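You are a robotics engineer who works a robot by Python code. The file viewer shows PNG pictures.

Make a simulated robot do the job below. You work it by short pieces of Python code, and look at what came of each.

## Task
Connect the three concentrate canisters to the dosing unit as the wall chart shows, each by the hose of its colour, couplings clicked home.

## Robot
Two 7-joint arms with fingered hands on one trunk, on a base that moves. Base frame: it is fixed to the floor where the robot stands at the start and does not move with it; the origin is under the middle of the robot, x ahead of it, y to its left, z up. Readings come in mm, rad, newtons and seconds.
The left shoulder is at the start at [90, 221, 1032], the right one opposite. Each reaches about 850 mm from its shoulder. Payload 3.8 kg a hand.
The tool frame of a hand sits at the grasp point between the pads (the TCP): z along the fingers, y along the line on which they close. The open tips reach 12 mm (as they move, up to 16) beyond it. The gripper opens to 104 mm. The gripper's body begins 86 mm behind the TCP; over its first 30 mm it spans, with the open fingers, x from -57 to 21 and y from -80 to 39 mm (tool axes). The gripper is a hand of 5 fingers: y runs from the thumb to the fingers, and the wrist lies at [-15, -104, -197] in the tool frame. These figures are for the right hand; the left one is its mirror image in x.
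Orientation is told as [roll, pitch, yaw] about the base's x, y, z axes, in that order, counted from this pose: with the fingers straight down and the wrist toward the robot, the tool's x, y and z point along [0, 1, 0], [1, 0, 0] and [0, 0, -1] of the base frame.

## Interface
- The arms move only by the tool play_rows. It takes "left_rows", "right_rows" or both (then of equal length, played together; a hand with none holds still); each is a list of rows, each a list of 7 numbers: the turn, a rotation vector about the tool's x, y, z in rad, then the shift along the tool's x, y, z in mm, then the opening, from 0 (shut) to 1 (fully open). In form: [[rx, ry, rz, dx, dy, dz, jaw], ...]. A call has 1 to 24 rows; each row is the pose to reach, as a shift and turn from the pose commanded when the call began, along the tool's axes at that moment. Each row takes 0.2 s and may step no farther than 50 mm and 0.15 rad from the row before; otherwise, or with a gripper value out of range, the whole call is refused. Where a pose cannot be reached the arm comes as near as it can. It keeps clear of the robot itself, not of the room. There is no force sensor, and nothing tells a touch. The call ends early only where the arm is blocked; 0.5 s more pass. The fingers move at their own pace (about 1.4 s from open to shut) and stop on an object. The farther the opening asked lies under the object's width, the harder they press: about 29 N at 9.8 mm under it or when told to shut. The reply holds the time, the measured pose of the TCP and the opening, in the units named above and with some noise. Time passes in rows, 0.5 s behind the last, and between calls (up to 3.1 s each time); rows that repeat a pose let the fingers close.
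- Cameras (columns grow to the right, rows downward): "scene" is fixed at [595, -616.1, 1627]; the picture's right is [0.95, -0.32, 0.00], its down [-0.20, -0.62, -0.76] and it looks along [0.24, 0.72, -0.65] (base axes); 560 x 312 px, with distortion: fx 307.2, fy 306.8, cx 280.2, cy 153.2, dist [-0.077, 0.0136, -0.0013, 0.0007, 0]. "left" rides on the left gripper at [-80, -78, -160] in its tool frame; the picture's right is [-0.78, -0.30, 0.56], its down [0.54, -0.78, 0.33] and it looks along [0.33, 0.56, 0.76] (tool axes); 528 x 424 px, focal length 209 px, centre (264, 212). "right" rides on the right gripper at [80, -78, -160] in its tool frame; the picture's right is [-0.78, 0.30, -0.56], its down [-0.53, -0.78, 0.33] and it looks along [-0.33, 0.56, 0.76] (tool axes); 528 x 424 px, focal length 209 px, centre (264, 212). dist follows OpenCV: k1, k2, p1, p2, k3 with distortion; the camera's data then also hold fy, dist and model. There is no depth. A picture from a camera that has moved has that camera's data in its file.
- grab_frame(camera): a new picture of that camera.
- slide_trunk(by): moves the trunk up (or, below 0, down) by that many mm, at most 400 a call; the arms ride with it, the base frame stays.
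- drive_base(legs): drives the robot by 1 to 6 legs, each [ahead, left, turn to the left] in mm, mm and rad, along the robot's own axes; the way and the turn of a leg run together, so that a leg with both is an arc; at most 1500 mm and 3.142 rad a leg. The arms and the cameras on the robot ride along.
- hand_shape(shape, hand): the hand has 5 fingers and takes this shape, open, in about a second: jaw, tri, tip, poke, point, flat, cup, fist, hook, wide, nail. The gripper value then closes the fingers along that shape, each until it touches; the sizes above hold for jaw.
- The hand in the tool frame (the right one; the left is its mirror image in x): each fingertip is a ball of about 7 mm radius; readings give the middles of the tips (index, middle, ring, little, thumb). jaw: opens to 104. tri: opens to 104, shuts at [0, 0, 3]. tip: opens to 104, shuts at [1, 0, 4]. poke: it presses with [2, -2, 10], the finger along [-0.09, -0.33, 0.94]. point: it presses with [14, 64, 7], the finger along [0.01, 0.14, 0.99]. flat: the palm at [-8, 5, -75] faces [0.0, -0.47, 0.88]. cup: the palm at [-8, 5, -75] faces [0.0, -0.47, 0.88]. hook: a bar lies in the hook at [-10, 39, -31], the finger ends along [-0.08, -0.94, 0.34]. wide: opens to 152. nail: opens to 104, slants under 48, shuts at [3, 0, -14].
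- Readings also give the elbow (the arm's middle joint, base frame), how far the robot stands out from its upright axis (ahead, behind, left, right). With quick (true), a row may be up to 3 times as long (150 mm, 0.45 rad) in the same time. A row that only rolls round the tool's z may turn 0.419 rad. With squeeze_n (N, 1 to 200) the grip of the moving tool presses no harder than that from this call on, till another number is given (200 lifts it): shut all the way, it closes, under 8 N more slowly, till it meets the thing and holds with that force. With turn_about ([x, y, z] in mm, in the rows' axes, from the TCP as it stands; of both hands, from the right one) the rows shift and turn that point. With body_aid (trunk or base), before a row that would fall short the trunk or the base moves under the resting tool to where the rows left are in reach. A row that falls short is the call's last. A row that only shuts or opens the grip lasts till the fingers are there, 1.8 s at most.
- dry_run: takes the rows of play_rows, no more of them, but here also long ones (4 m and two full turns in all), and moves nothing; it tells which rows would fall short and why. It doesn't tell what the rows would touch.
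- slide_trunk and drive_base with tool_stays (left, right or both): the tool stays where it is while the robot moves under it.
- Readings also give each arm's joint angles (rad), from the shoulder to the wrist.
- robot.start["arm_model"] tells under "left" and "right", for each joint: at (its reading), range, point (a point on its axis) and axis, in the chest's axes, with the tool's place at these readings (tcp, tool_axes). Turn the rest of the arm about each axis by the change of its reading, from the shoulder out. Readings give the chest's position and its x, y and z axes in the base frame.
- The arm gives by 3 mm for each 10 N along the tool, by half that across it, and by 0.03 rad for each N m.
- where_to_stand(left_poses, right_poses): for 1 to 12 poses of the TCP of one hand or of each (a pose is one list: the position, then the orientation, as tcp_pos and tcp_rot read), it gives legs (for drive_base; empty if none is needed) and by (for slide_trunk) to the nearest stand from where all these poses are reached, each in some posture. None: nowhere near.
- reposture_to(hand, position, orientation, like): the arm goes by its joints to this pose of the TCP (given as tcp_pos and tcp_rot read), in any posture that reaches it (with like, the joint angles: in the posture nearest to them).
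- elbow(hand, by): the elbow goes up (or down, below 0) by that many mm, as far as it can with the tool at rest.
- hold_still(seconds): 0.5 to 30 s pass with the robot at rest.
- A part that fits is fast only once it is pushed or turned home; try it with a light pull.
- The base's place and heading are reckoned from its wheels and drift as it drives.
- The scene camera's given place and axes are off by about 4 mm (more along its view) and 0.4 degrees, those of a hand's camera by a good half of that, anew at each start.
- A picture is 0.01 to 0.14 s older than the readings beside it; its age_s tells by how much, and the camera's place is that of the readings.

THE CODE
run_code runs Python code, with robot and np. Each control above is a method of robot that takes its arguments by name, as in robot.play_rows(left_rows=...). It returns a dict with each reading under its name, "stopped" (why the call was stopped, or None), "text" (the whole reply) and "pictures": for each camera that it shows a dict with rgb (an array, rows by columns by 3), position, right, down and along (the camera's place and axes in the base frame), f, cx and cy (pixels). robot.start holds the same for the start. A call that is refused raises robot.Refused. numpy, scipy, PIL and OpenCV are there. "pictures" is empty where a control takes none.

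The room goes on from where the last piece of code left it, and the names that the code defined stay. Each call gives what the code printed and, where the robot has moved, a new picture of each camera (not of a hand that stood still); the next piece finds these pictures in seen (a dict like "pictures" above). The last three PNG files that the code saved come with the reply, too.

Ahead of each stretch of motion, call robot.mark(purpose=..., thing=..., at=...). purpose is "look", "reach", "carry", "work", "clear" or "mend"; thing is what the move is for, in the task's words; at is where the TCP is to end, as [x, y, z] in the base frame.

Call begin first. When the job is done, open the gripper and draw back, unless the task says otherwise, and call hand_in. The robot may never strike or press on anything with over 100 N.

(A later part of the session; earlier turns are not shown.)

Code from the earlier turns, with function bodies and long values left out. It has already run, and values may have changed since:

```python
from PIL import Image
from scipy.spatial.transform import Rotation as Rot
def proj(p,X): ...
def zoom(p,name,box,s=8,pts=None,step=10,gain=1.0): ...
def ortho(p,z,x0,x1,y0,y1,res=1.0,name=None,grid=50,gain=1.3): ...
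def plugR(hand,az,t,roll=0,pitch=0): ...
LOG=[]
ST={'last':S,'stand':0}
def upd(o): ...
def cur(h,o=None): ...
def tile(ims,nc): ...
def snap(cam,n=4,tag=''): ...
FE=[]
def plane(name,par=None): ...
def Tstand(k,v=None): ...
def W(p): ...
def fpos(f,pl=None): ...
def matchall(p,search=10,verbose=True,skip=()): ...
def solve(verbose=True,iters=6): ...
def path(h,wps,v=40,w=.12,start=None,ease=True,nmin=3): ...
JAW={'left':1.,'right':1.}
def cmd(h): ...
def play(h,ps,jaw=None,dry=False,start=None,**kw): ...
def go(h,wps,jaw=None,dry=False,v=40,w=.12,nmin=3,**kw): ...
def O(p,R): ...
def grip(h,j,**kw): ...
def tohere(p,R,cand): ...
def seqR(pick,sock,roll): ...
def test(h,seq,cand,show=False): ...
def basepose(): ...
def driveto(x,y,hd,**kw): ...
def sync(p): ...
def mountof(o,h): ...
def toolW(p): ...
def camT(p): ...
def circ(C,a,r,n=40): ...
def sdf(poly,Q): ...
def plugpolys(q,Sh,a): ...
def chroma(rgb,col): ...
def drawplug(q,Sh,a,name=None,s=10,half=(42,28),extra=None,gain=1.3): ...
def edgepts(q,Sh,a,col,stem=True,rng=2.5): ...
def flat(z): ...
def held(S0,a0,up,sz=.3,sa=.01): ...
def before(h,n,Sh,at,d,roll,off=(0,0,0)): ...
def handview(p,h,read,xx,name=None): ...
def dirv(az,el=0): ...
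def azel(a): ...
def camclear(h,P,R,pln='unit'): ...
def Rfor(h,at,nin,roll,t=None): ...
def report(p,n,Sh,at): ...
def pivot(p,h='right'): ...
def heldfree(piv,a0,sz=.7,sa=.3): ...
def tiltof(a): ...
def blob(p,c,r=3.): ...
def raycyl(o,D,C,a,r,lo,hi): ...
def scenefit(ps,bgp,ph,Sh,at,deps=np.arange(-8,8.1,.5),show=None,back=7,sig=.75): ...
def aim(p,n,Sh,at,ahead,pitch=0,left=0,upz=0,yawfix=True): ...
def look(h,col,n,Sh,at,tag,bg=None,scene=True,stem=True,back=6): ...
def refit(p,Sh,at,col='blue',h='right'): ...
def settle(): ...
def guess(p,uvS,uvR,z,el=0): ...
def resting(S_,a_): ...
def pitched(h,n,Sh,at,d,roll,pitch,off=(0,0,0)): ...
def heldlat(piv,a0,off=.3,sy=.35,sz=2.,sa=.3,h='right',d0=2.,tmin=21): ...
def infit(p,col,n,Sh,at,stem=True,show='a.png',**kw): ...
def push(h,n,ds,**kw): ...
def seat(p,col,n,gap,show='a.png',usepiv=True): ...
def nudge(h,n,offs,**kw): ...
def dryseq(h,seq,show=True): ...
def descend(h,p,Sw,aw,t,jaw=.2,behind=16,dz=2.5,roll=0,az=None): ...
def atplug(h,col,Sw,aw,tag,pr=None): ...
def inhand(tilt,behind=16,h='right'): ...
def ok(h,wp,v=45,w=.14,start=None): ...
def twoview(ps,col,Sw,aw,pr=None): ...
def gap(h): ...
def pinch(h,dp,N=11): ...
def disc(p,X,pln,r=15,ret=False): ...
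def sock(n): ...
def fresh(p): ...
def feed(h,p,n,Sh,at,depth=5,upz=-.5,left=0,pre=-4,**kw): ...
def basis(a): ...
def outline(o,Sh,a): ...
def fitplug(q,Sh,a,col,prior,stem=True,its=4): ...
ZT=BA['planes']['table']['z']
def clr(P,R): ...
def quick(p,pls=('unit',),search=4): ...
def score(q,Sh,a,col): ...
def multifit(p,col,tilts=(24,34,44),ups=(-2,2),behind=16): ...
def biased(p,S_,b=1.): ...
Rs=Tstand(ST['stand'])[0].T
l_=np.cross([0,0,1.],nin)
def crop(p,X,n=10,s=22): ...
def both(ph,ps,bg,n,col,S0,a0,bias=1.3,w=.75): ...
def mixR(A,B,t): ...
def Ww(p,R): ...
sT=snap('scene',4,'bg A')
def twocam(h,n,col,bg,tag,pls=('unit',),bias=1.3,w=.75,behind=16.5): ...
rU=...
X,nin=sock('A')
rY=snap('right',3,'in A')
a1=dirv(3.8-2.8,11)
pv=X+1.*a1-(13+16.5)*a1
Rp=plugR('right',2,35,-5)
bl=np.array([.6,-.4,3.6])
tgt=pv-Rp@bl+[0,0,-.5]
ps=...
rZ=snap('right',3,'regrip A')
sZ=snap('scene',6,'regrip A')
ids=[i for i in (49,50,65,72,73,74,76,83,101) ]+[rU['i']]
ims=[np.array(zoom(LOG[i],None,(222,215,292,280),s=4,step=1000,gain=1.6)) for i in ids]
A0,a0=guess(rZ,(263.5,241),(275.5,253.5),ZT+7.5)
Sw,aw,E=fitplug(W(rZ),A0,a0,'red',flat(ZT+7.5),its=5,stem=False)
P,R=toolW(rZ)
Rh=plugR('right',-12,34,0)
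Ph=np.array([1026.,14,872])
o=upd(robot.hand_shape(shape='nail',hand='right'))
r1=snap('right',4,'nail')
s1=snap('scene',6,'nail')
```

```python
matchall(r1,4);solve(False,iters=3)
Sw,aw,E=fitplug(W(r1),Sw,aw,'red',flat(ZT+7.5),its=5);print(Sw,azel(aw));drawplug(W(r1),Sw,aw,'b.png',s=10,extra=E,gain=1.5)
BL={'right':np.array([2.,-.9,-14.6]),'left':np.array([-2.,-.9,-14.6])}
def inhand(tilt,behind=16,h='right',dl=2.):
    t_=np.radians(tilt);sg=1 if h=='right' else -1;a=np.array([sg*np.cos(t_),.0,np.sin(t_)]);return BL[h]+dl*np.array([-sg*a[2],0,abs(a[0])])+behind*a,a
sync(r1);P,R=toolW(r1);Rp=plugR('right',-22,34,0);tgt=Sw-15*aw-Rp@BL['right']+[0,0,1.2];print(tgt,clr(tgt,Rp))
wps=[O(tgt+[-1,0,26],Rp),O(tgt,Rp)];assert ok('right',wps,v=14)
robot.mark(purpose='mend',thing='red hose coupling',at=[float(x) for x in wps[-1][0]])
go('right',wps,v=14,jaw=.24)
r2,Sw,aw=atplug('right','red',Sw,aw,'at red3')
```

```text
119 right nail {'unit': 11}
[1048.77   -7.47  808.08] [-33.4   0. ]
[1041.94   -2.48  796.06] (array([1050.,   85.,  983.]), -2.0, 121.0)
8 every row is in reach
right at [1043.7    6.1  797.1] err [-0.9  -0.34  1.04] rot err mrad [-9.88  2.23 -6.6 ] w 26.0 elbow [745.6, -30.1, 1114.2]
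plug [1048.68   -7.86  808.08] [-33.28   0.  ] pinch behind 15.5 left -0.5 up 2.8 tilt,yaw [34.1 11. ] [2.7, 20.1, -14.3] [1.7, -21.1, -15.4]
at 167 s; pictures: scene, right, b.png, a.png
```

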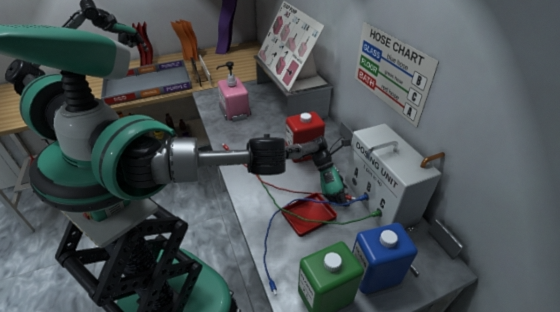

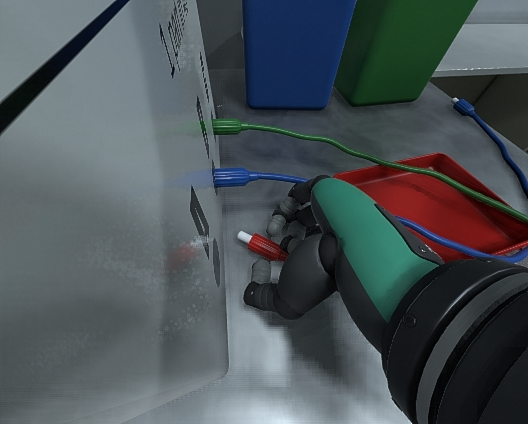

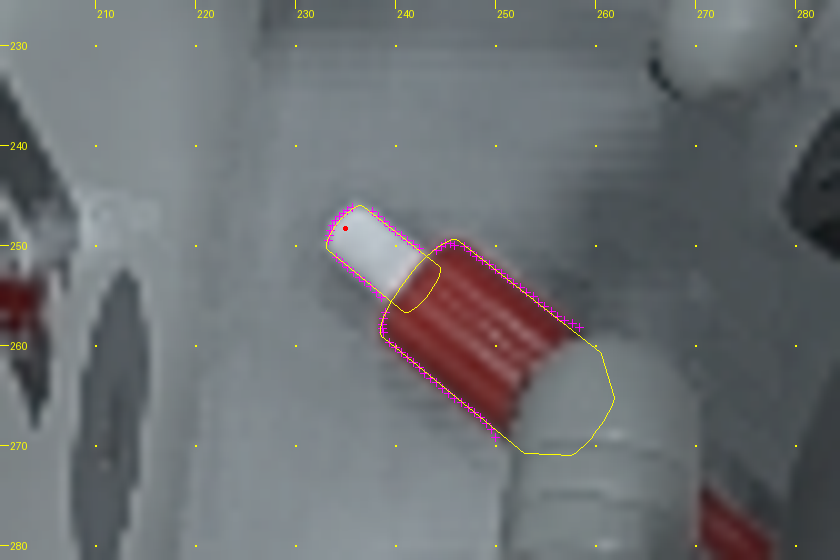

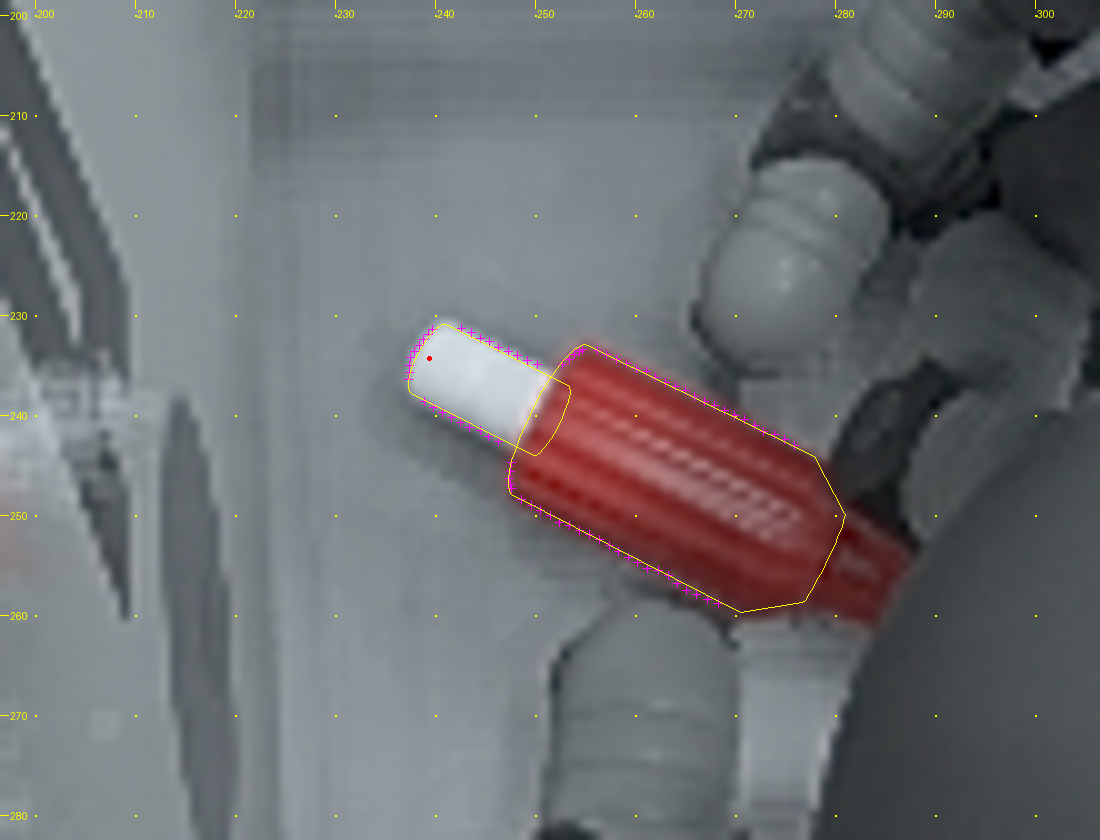

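```python
p_,R_=cmd('right');pn=p_+[0,0,-1.2]
play('right',[(pn,R_)]*5,jaw=[.2,0,0,0,0],squeeze_n=12);print(ST['last']['right_fingertips'],gap('right'))
r3=snap('right',2,'pinch red3');quick(r3)
P,R=toolW(r3);S_,a_,E=fitplug(W(r3),Sw,aw,'red',lambda S_,a_:[(S_[2]-808.1)/.5,a_[2]/.03],its=4);pv=P+R@pivot(r3)-S_;al=pv@a_;d=pv-al*a_
print('plug',S_,azel(a_),'pinch behind %.1f left %.1f up %.1f'%(-al,d@np.cross([0,0,1.],a_),d[2]),np.round(tiltof(R.T@a_),1))
drawplug(W(r3),S_,a_,'a.png',s=10,half=(55,42),extra=E,gain=1.5)
```

```text
right at [1044.     6.4  796. ] err [-0.6  -0.04  1.14] rot err mrad [-4.67 -0.92 -5.6 ] w 12.5 elbow [743.7, -30.8, 1114.8]
[[3.7, 11.8, -14.4], [-7.6, -1.8, -58.7], [-24.2, -5.3, -64.8], [-37.5, -5.6, -70.2], [3.0, -13.2, -15.8]] 25.0
quick 5 med px 0.15 [-0.38  0.26  0.17 -0.45 -0.24 -0.42]
plug [1049.16   -8.21  808.23] [-26.63   0.83] pinch behind 15.0 left 1.3 up 2.9 [33.4  4.3]
at 169 s; pictures: scene, right, a.png
```

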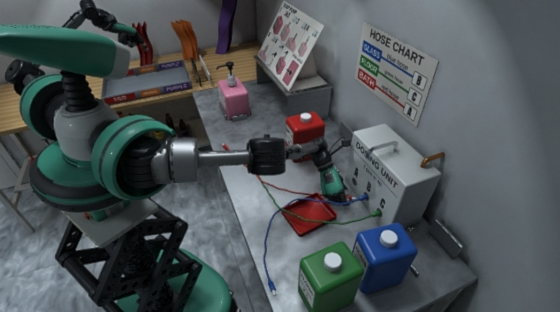

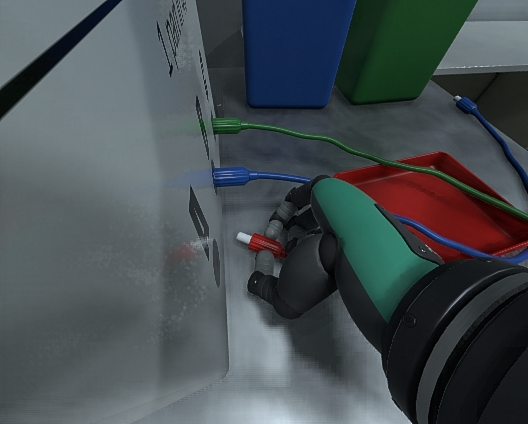

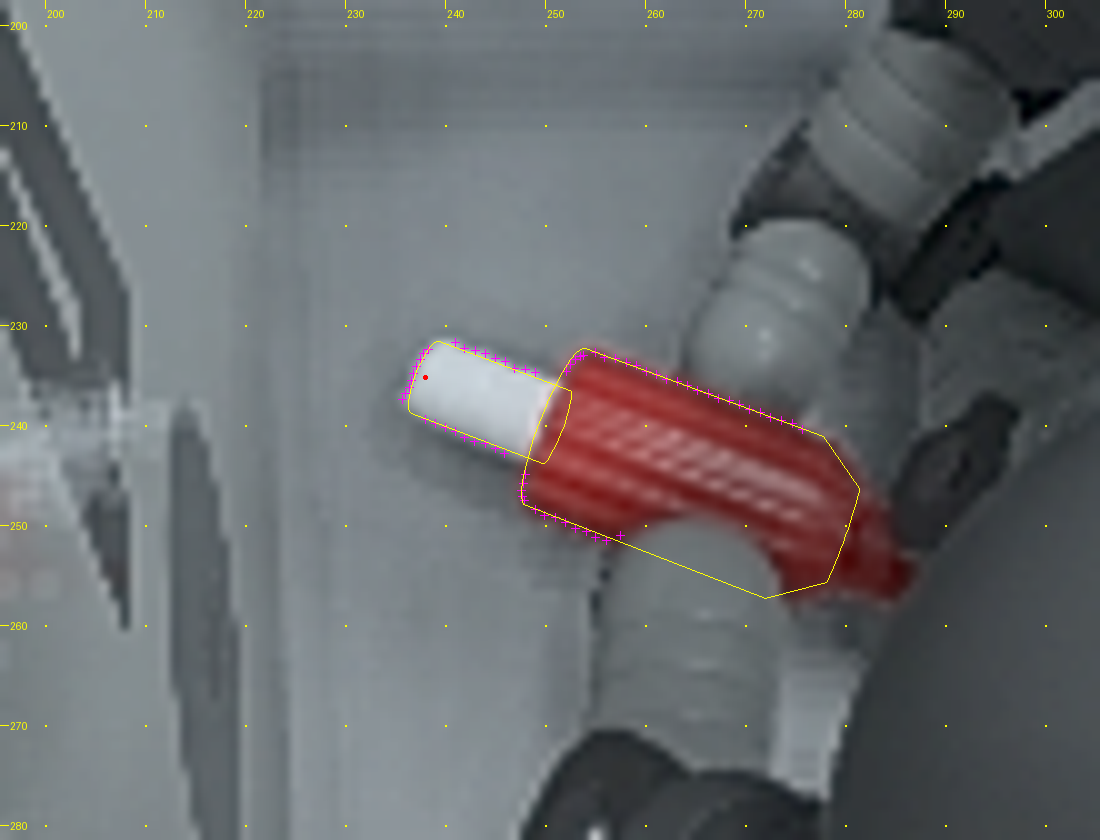

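```python
sync(r3);P,R=toolW(r3);HS,HA=inhand(30,15,dl=2);Pt,Rt=pitched('right','A',HS,HA,8,-10,3);print(Pt,clr(Pt,Rt))
wps=[O(P+[-2,1.5,11],mixR(R,Rt,.18)),O(Pt,Rt)]
assert ok('right',wps,v=14,w=.11)
robot.mark(purpose='carry',thing='red hose coupling to socket A',at=[float(x) for x in wps[-1][0]])
go('right',wps,v=14,w=.11);print(ST['last']['right_fingertips'])
if gap('right')>19:
    rU,sU,sc,H1,A1=twocam('right','A','red',sT,'before A',behind=15)
    if sc>9:
        feed('right',rU,'A',H1,A1,depth=4,upz=-.4,pre=-3)
        rV=snap('right',2,'in A');quick(rV);seat(rV,'red','A',11)
    drawplug(camT(rU),H1,A1,'b.png',s=10,extra=np.array([proj(W(rU),sock('A')[0])]),gain=1.6)
print(ST['last']['right_fingertips'])
```

```text
[1042.54   22.85  837.28] (array([1014.,  137., 1007.]), 30.5, 166.3)
6 every row is in reach
right at [1047.7   31.9  835.7] err [ 2.65  0.05 -1.58] rot err mrad [1.24 0.84 4.96] w 12.0 elbow [747.2, -62.5, 1154.7]
[[3.7, 11.8, -14.4], [-7.5, -1.3, -57.9], [-24.8, -3.4, -65.5], [-37.5, -5.6, -70.2], [3.0, -13.2, -15.8]]
quick 9 med px 0.18 [-0.16  0.89  0.27  0.04 -0.32 -0.04]
scores [(np.float64(21.0), 21), (np.float64(8.1), 40), (np.float64(7.3), 27)]
in hand [16.3   1.87 -7.24] tilt,yaw [20.9  9.2] pinch behind shoulder 15.1 balls above axis 2.7 lat -0.2 gap 25.0
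tip: ahead -6.92 left -4.34 up 3.89 axis az,el off [-7.42 13.4 ]
scene fit: toward camera 1.84 mm, rms 8.3 [28.  23.3 14.7  8.3 16.3 25.1]
tip: ahead -7.02 left -4.09 up 4.21 axis az,el off [-7.42 13.4 ]
right at [1052.3   33.3  836.1] err [-0.99  0.1  -0.04] rot err mrad [-0.72 -1.08 -2.05] w 12.1 elbow [746.7, -75.6, 1154.2]
quick: few features 0
gap to face 10.86, left 0.23 up -1.21 axis off [0.5  5.89] pinch: ahead -25.4 left 0.7 up 0.7
[[3.7, 11.8, -14.4], [-7.5, -1.3, -57.9], [-24.8, -3.4, -65.5], [-37.5, -5.6, -70.2], [1.6, -13.2, -15.6]]
at 174 s; pictures: scene, right, a.png, b.png
```

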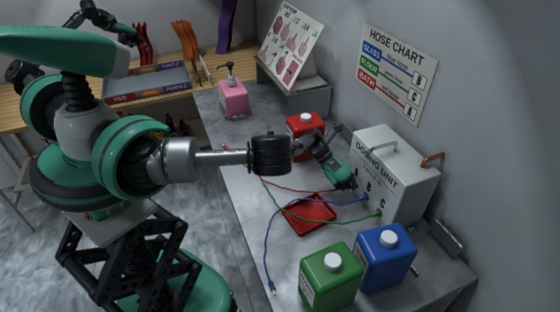

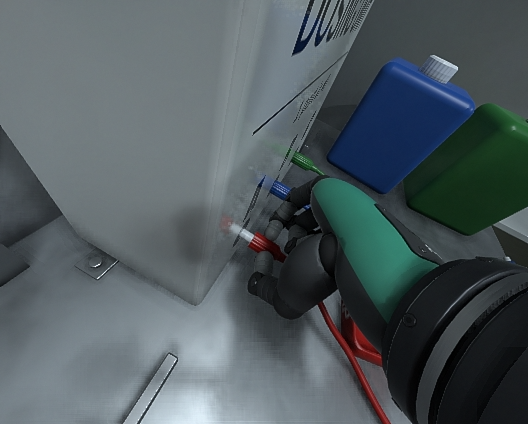

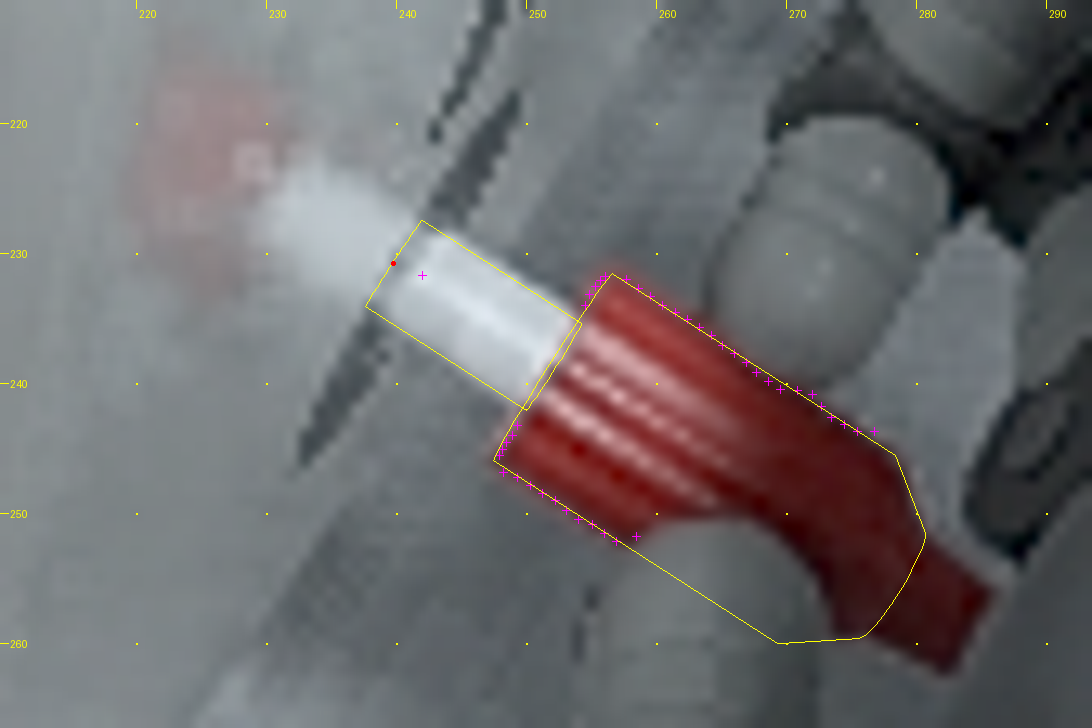

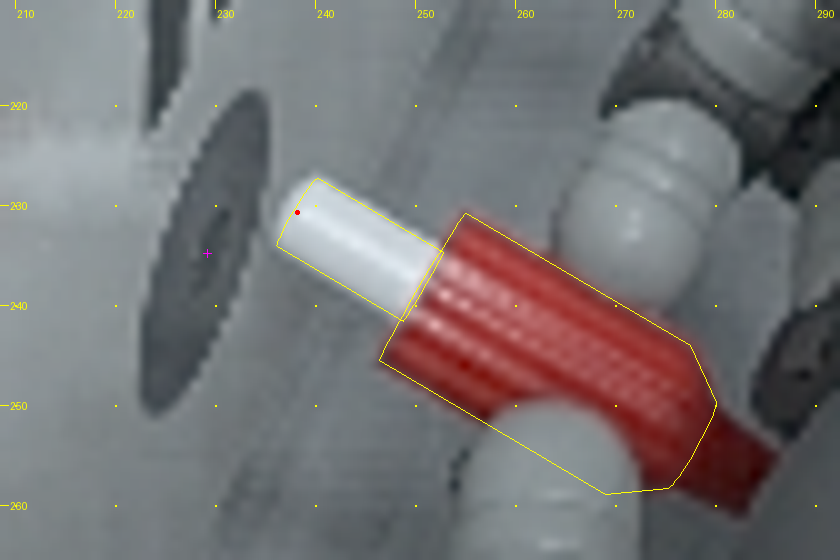

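```python
rV=snap('right',4,'in A');matchall(rV,4);solve(False,iters=3);sV=snap('scene',6,'in A');X,nin=sock('A')
S_,a_=seat(rV,'red','A',11,show=None);report(rV,'A',S_,a_)
H2=scenefit(sV,sT,rV,S_,a_,back=2);report(rV,'A',biased(rV,H2,-1.3),a_)
zoom(sV,'a.png',(320,165,370,200),s=20,gain=1.6,pts=[proj(W(sV),X-k*nin) for k in (0,11,22,34,46)])
P,R=toolW(rV);print(P,clr(P,R),np.round(tiltof(R.T@nin),1))
```

```text
126 right in A {}
gap to face 10.68, left 0.25 up -1.12 axis off [0.32 5.55] pinch: ahead -25.4 left 0.7 up 0.7
tip: ahead 2.26 left 0.32 up 0.14 axis az,el off [0.32 5.55]
scene fit: toward camera 1.90 mm, rms 7.0 [7.1 7.1 7.  7.  7.  7.2 7.3]
tip: ahead 2.18 left 0.66 up 0.63 axis az,el off [0.32 5.55]
[1050.07   24.65  835.75] (array([1045.,  136., 1010.]), 0.4, 163.5) [21.9  8.9]
at 174 s; pictures: a.png
```

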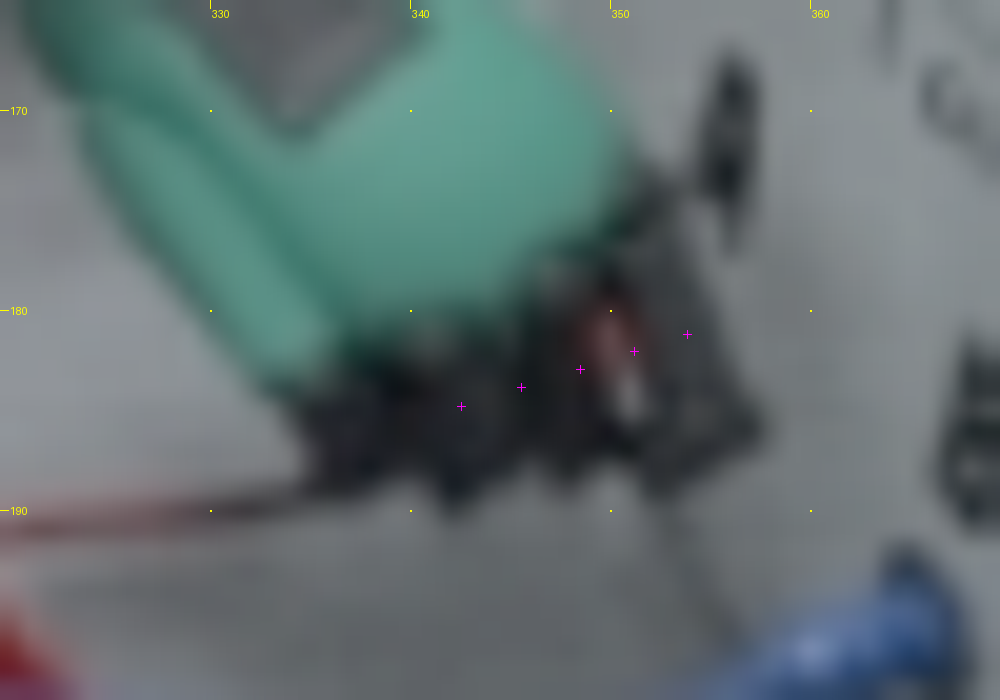

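```python
robot.mark(purpose='work',thing='red hose coupling into socket A',at=[float(x) for x in cmd('right')[0]+15*Rs@nin])
nudge('right','A',[(.5,-.2,1),(2,-.3,1.7),(5,0,1.8),(8,.5,1.5),(11,1,1.2)],squeeze_n=22)
rV=snap('right',2,'pushed A');quick(rV)
for g in (3,7): seat(rV,'red','A',g,show='a.png' if g==3 else None)
```

```text
right at [1057.8   33.3  839.2] err [-6.38 -1.7   1.86] rot err mrad [-1.92 -0.34 -5.19] w 10.6 elbow [749.1, -67.1, 1150.3]
give along -6.5 left -1.2 up 1.9 [3.6, 13.5, -12.4] [-0.3, -12.1, -15.4] chest [288.5, 130.8, 1169.4] t 174.9
quick: few features 0
gap to face 3.00, left -0.66 up 0.05 axis off [5.26 1.  ] pinch: ahead -20.3 left -1.6 up 2.3
gap to face 7.33, left -1.18 up -0.05 axis off [4.55 1.52] pinch: ahead -20.3 left -1.6 up 2.3
at 175 s; pictures: scene, right, a.png
```

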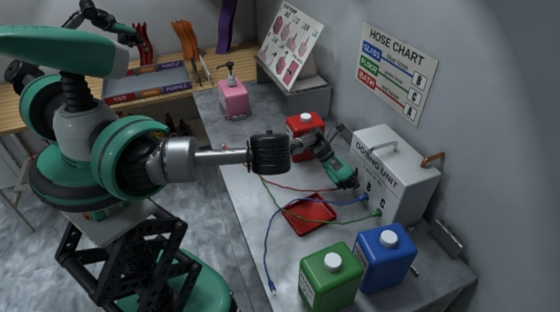

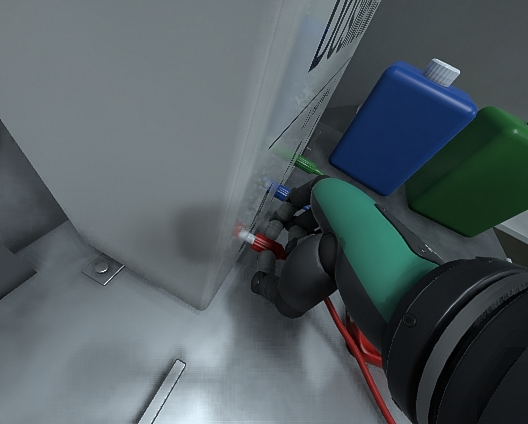

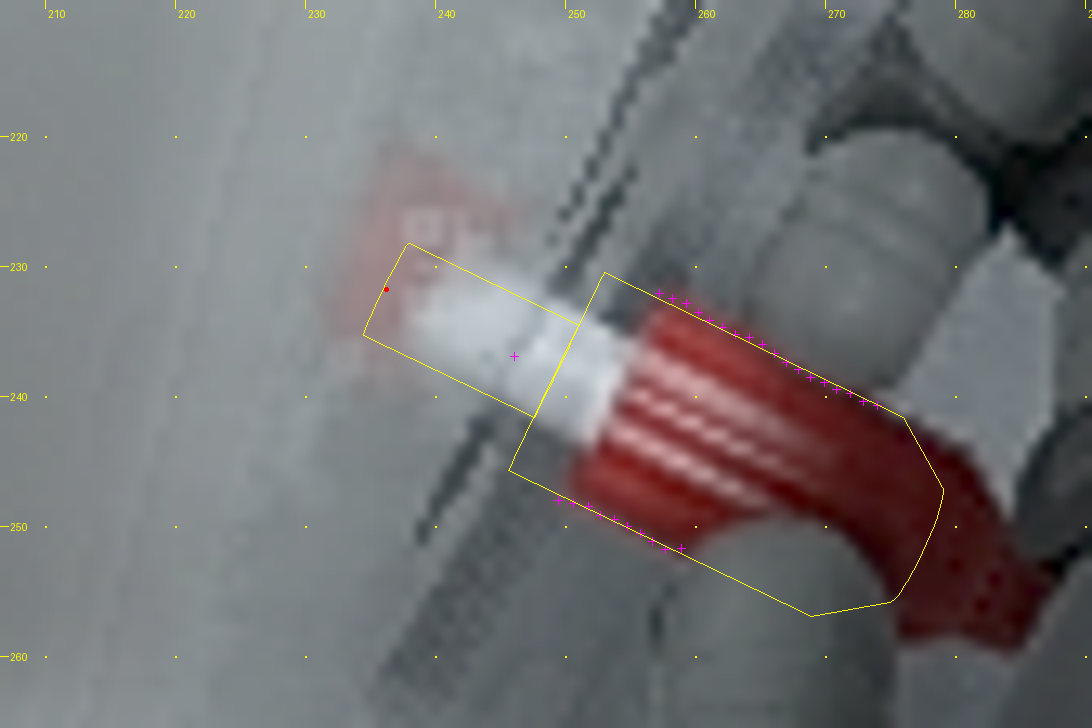

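```python
nudge('right','A',[(.3,1.5,-.7),(1.5,2.6,-1.3),(4,3,-1.6),(6.5,3.3,-1.7)])
rV=snap('right',2,'pushed A2');quick(rV)
for g in (0,3,6): seat(rV,'red','A',g,show='a.png' if g==0 else None)
```

```text
right at [1063.7   36.   836.2] err [-6.73 -2.77  0.56] rot err mrad [-2.68 -1.53 -9.04] w 11.0 elbow [747.9, -58.5, 1148.8]
give along -6.9 left -2.3 up 0.6 [2.6, 13.7, -13.4] [1.8, -11.8, -15.5] chest [288.5, 130.3, 1169.4] t 176.0
quick: few features 0
gap to face 0.00, left -0.46 up 0.12 axis off [ 2.02 -1.3 ] pinch: ahead -13.0 left -0.3 up 1.7
gap to face 4.19, left -0.58 up 0.18 axis off [ 2.29 -0.94] pinch: ahead -13.0 left -0.3 up 1.7
gap to face 4.19, left -0.58 up 0.18 axis off [ 2.29 -0.97] pinch: ahead -13.0 left -0.3 up 1.7
at 176 s; pictures: scene, right, a.png
```

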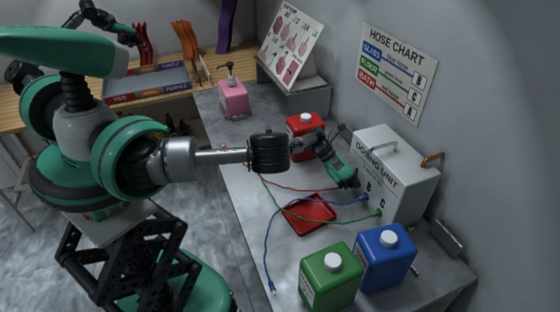

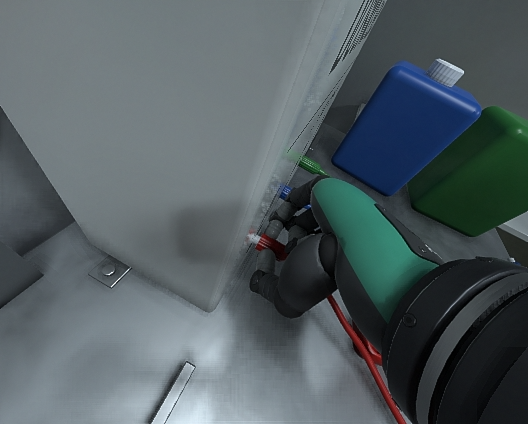

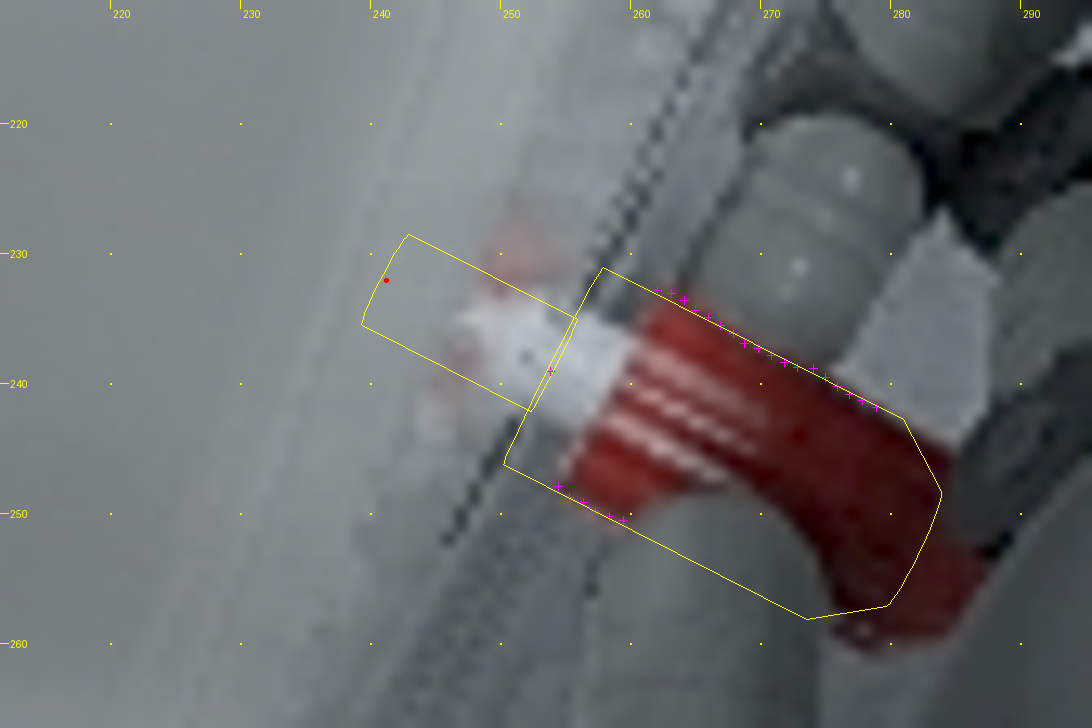

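```python
def nudger(h,n,offs,**kw):
    """like nudge, with a turn about the upright through the pinch as 4th number (deg) and a pitch as 5th"""
    X,nin=sock(n) if isinstance(n,str) else n;Rs=Tstand(ST['stand'])[0].T;d=Rs@nin;l_=np.cross([0,0,1.],d);p,R=cmd(h);pv=p+R@BL[h];ps=[]
    for o in offs:
        o=list(o)+[0]*(5-len(o));R2=Rot.from_rotvec(-l_*np.radians(o[4])).as_matrix()@Rot.from_euler('z',np.radians(o[3])).as_matrix()@R
        ps.append((pv+d*o[0]+l_*o[1]+[0,0,o[2]]-R2@BL[h],R2))
    o=play(h,ps,**kw);e=cur(h)[0]-cmd(h)[0];print('give along %.1f left %.1f up %.1f'%(e@d,e@l_,e[2]),o[h+'_fingertips'][0],o[h+'_fingertips'][4],'t',o['time_s']);return o
nudger('right','A',[(-.8,.8,0,-2),(0,1.4,-.2,-4),(2,1.7,-.3,-4),(4.3,2,-.3,-4)],squeeze_n=30)
rV=snap('right',2,'pushed A3');quick(rV)
for g in (0,3): seat(rV,'red','A',g,show='a.png' if g==0 else None)
```

```text
right at [1068.2   36.4  836.3] err [-6.21 -4.41  0.96] rot err mrad [-3.4   2.56 -4.8 ] w 10.6 elbow [745.9, -46.6, 1145.8]
give along -6.5 left -3.9 up 1.0 [2.6, 13.7, -13.4] [0.3, -11.1, -16.7] t 177.2
quick: few features 0
gap to face 0.01, left -0.15 up 0.04 axis off [ 6.45 -0.52] pinch: ahead -10.6 left -0.7 up 2.6
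gap to face 3.00, left -0.56 up 0.06 axis off [5.84 0.07] pinch: ahead -10.6 left -0.7 up 2.6
at 177 s; pictures: scene, right, a.png
```

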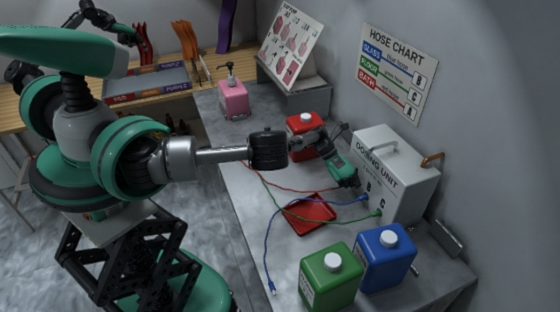

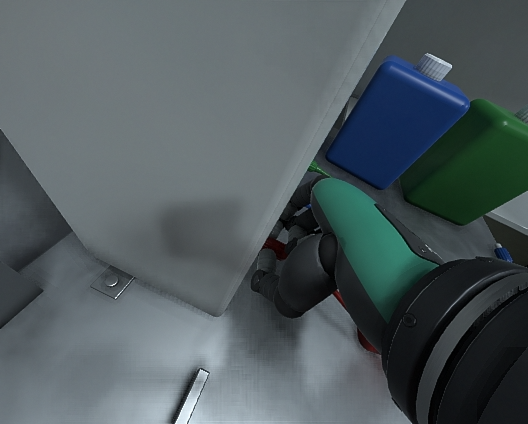

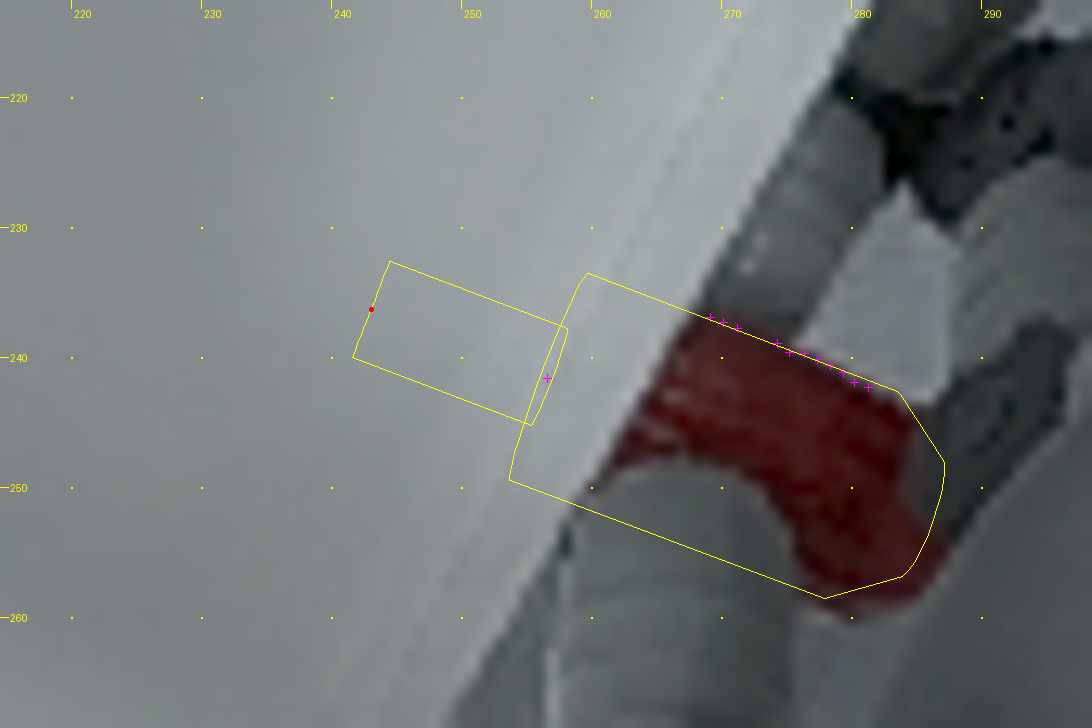

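```python
pa=[p for p in LOG if p['tag']=='pushed A2'][-1];S_,a_=seat(pa,'red','A',4,show=None);P,R=toolW(rV)
print('same seat in the hand -> gap',(X-(P+R@S_))@nin,'left',(P+R@S_-X)@l_,'up',(P+R@S_-X)[2]);print(clr(P,R))
Image.fromarray(np.hstack([np.array(zoom(p,None,(250,225,300,275),s=11,gain=2.0,step=5)) for p in (pa,rV)])).save('a.png')
```

```text
gap to face 4.19, left -0.58 up 0.18 axis off [ 2.29 -0.91] pinch: ahead -13.0 left -0.3 up 1.7
same seat in the hand -> gap 0.9897804803466527 left -1.0849714891343472 up 0.6847099340333216
(array([1068.,  138., 1011.]), -23.6, 167.2)
at 177 s; pictures: a.png
```

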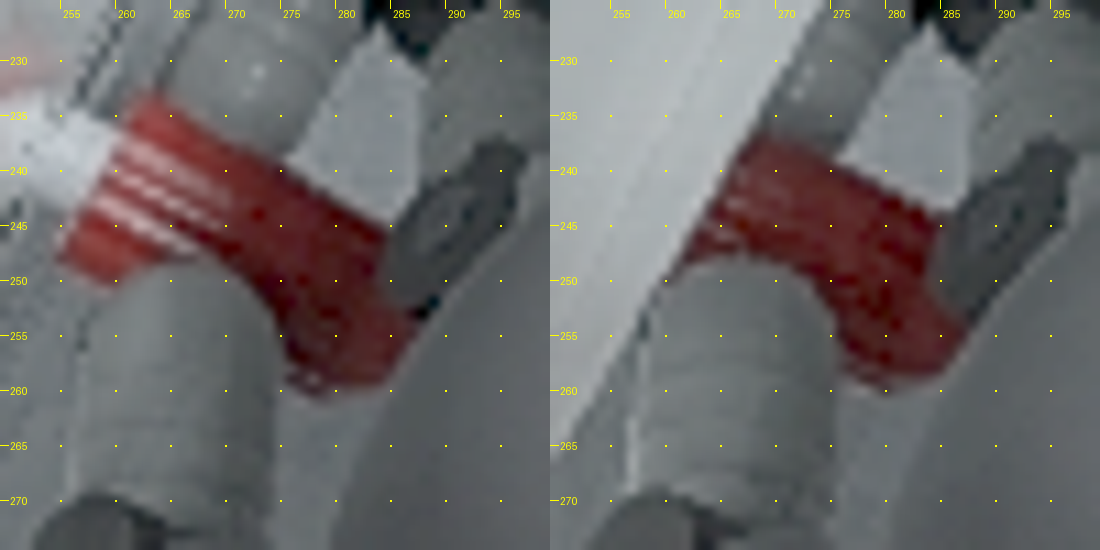

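```python
nudger('right','A',[(-3,-1.2,.3,.5,2),(-6,-2.6,.5,1,5.5),(-7.5,-3.2,.5,1,9)],squeeze_n=14)
rV=snap('right',3,'unloaded A');quick(rV)
for g in (0,3): seat(rV,'red','A',g,show='a.png' if g==0 else None)
```

```text
right at [1068.5   36.6  836.5] err [-0.86 -0.7  -0.07] rot err mrad [ 4.03 -0.12  2.91] w 10.8 elbow [748.0, -65.1, 1147.6]
give along -0.9 left -0.6 up -0.1 [2.6, 13.7, -13.4] [1.7, -11.4, -16.3] t 178.2
quick: few features 0
gap to face -0.51, left -0.47 up 0.10 axis off [-4.51 -5.17] pinch: ahead -9.9 left 1.1 up 2.7
gap to face -0.51, left -0.47 up 0.10 axis off [-4.57 -5.2 ] pinch: ahead -9.9 left 1.1 up 2.7
at 178 s; pictures: scene, right, a.png
```

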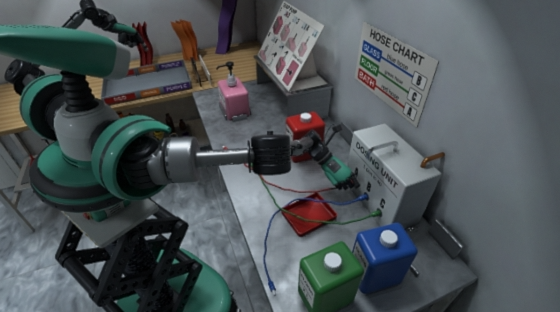

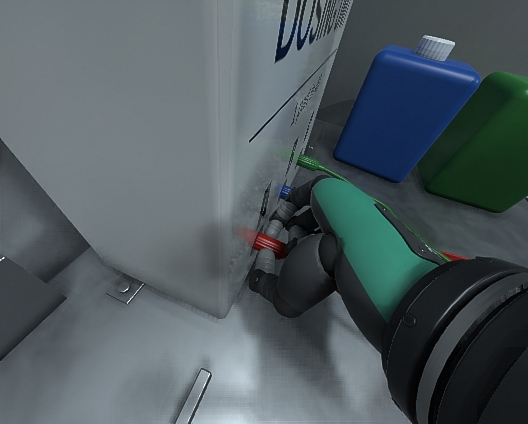

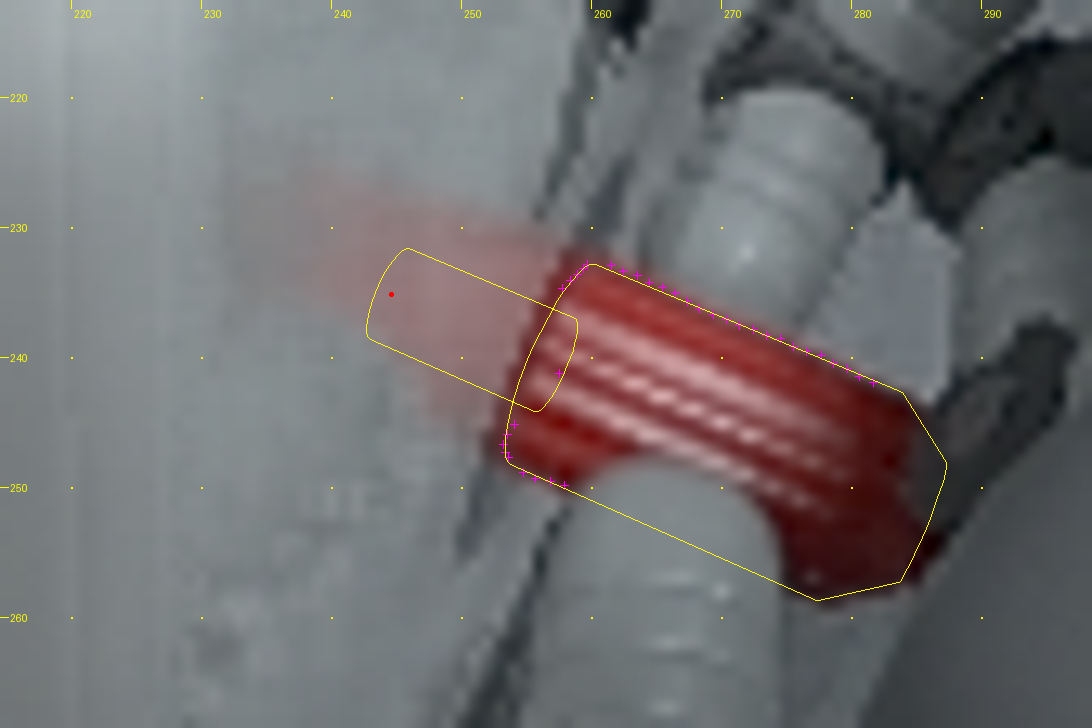

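```python
robot.mark(purpose='work',thing='red hose coupling in socket A (light pull)',at=[float(x) for x in cmd('right')[0]-4*Rs@nin])
nudger('right','A',[(-2.2,-.5,0),(-4.2,-.9,0)])
rV=snap('right',3,'pull A');quick(rV);seat(rV,'red','A',0)
sV=snap('scene',6,'A done');ortho(W(sV),808,620,1100,-350,750,res=1.0,name='b.png',grid=50)
```

```text
right at [1067.5   36.2  837.1] err [2.26 0.11 0.53] rot err mrad [ 6.16 -0.78  4.06] w 10.9 elbow [747.3, -68.3, 1150.0]
give along 2.3 left -0.1 up 0.5 [2.6, 13.7, -13.4] [3.5, -11.3, -16.0] t 178.9
quick 1 med px 0.09 [-0.42  0.04 -0.16 -0.09 -0.23  0.16]
gap to face 0.22, left -0.86 up 0.18 axis off [-0.35  0.34] pinch: ahead -10.9 left -0.3 up 2.2
at 179 s; pictures: scene, a.png, b.png
```

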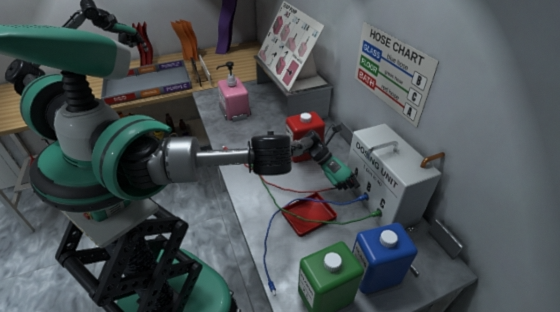

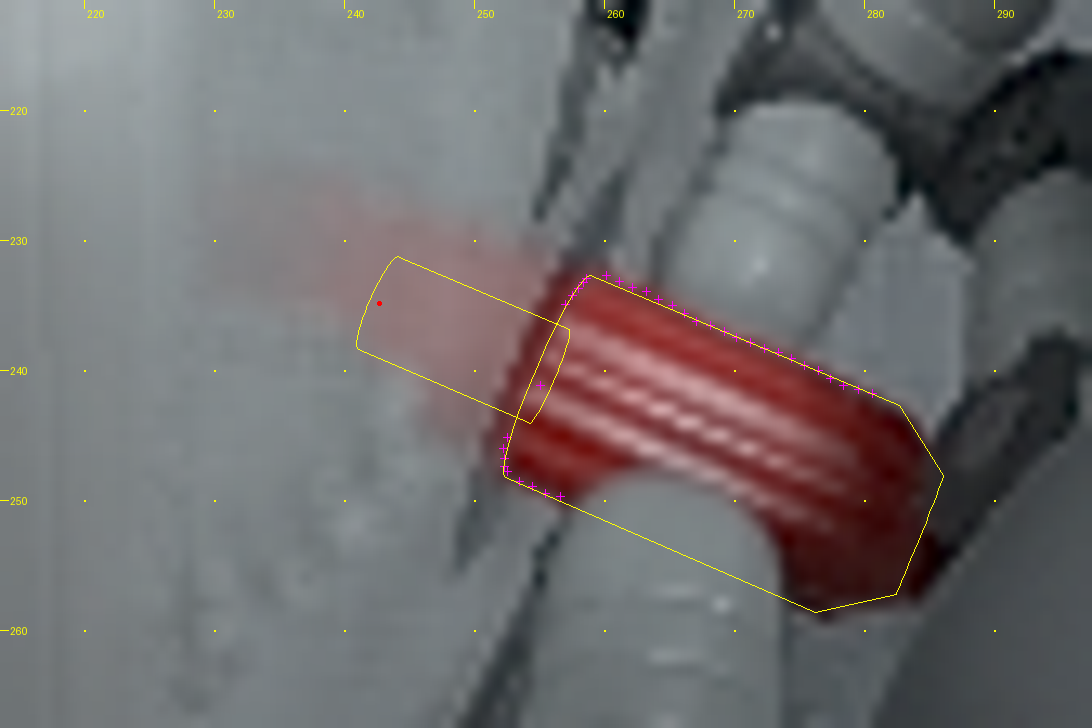

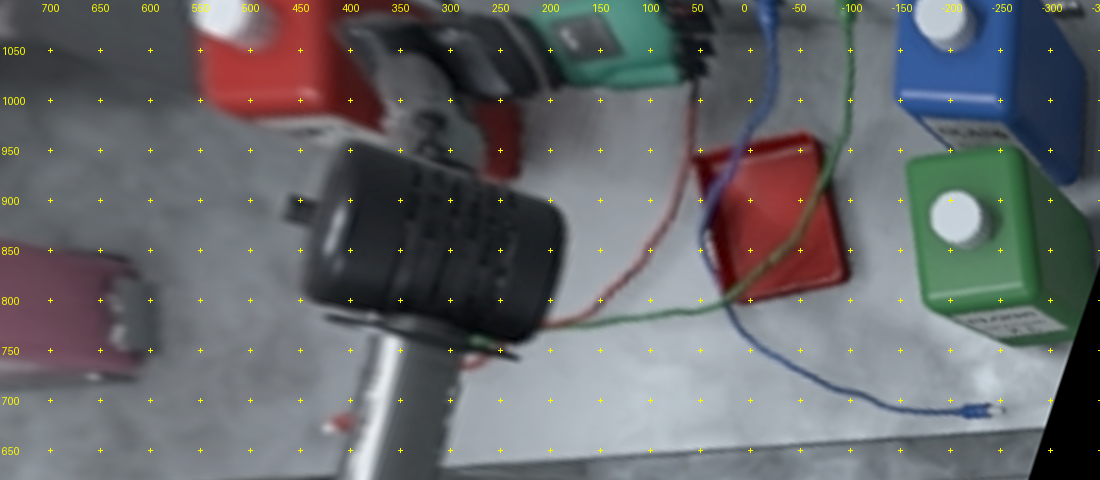

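```python
am=robot.start['arm_model'];print(am['right'])
print(ST['last']['text'])
print(sock('redsock'),plane('red'),[(f['name'],fpos(f).round(1),f['h'],f['ref']) for f in FE if f['pl']=='red'])
```

```text
{'at': [1.88775, 0.44611, -1.1205, 1.57952, -2.12249, 1.70728, -2.17398], 'range': [[-1.15192, 2.96706], [-0.40143, 2.56563], [-2.56563, 2.56563], [0.03491, 2.51327], [-2.86234, 2.86234], [-2.00713, 2.00713], [-3.00197, 3.00197]], 'point': [[39.6, -152.2, 0.2], [39.6, -221.2, 0.2], [114.7, -259.0, 24.8], [296.8, -323.2, 98.2], [345.9, -250.1, 162.5], [396.3, -68.1, 281.2], [440.5, -68.1, 248.4]], 'axis': [[0.0, -1.0, -0.0001], [0.312, 0.0001, -0.9501], [0.8571, -0.4315, 0.2814], [-0.4593, -0.3927, 0.7968], [0.2258, 0.8159, 0.5323], [-0.491, 0.5672, -0.6612], [0.8029, 0.0, -0.5962]], 'slides': [False, False, False, False, False, False, False], 'tcp': [552.2, -53.1, 121.5], 'tool_axes': [[0.0, 1.0, 0.0], [0.9593, 0.0, 0.2824], [0.2824, 0.0, -0.9593]]}
time_s: 178.9
left_tcp_pos: [395.3, 686.1, 1156.2]
left_tcp_rot: [-0.002, -0.003, 0.654]
left_gripper_width: 98.4
left_shape: tip
left_fingertips: [[-1.1, 58.0, 2.1], [9.0, -3.9, -47.3], [25.0, -7.1, -56.2], [36.5, -7.5, -62.9], [0.0, -60.2, 1.9]]
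left_joint angles: [0.611, 1.553, 0.122, 2.044, 1.541, -1.545, 0.471]
left_elbow: [29.1, 578.7, 1177.8]
right_tcp_pos: [1067.5, 36.2, 837.1]
right_tcp_rot: [0.52, -0.151, -1.411]
right_gripper_width: 10.9
right_shape: nail
right_fingertips: [[2.6, 13.7, -13.4], [-7.9, -3.4, -58.5], [-24.8, -3.4, -65.5], [-37.5, -5.6, -70.2], [3.5, -11.3, -16.0]]
right_joint angles: [1.696, 0.904, -2.152, 1.246, -2.264, 1.442, -0.328]
right_elbow: [747.3, -68.3, 1150.0]
right joints allow a turn about the tool's z of: [3.665, -0.873]
trunk travel left (down, up): [-241.0, 216.0]
robot x, y, heading: [287.9, 126.8, 0.653]
stands out: [586.0, 370.0, 577.0, 592.0]
chest position: [290.9, 132.3, 1169.6]
chest axes: [[0.7862, 0.6057, -0.1224], [-0.6103, 0.7922, 0.0005], [0.0973, 0.0743, 0.9925]]
(array([914.71, 275.71, 850.  ]), array([ 1.  ,  0.04, -0.  ])) {'P': array([914.74, 274.73, 846.  ]), 'n': array([-1.  , -0.04,  0.  ]), 'u': array([ 0.04, -1.  ,  0.  ]), 'v': array([ 0.,  0., -1.])} [('redsock', array([914.7, 275.7, 850. ]), 10, 1), ('2L', array([914.7, 275.7, 878.4]), 16, 1), ('BA', array([914.2, 289.4, 925.7]), 16, 5), ('TH', array([915.3, 261. , 925.5]), 16, 5)]
at 179 s; pictures: none, as the robot has not moved
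```

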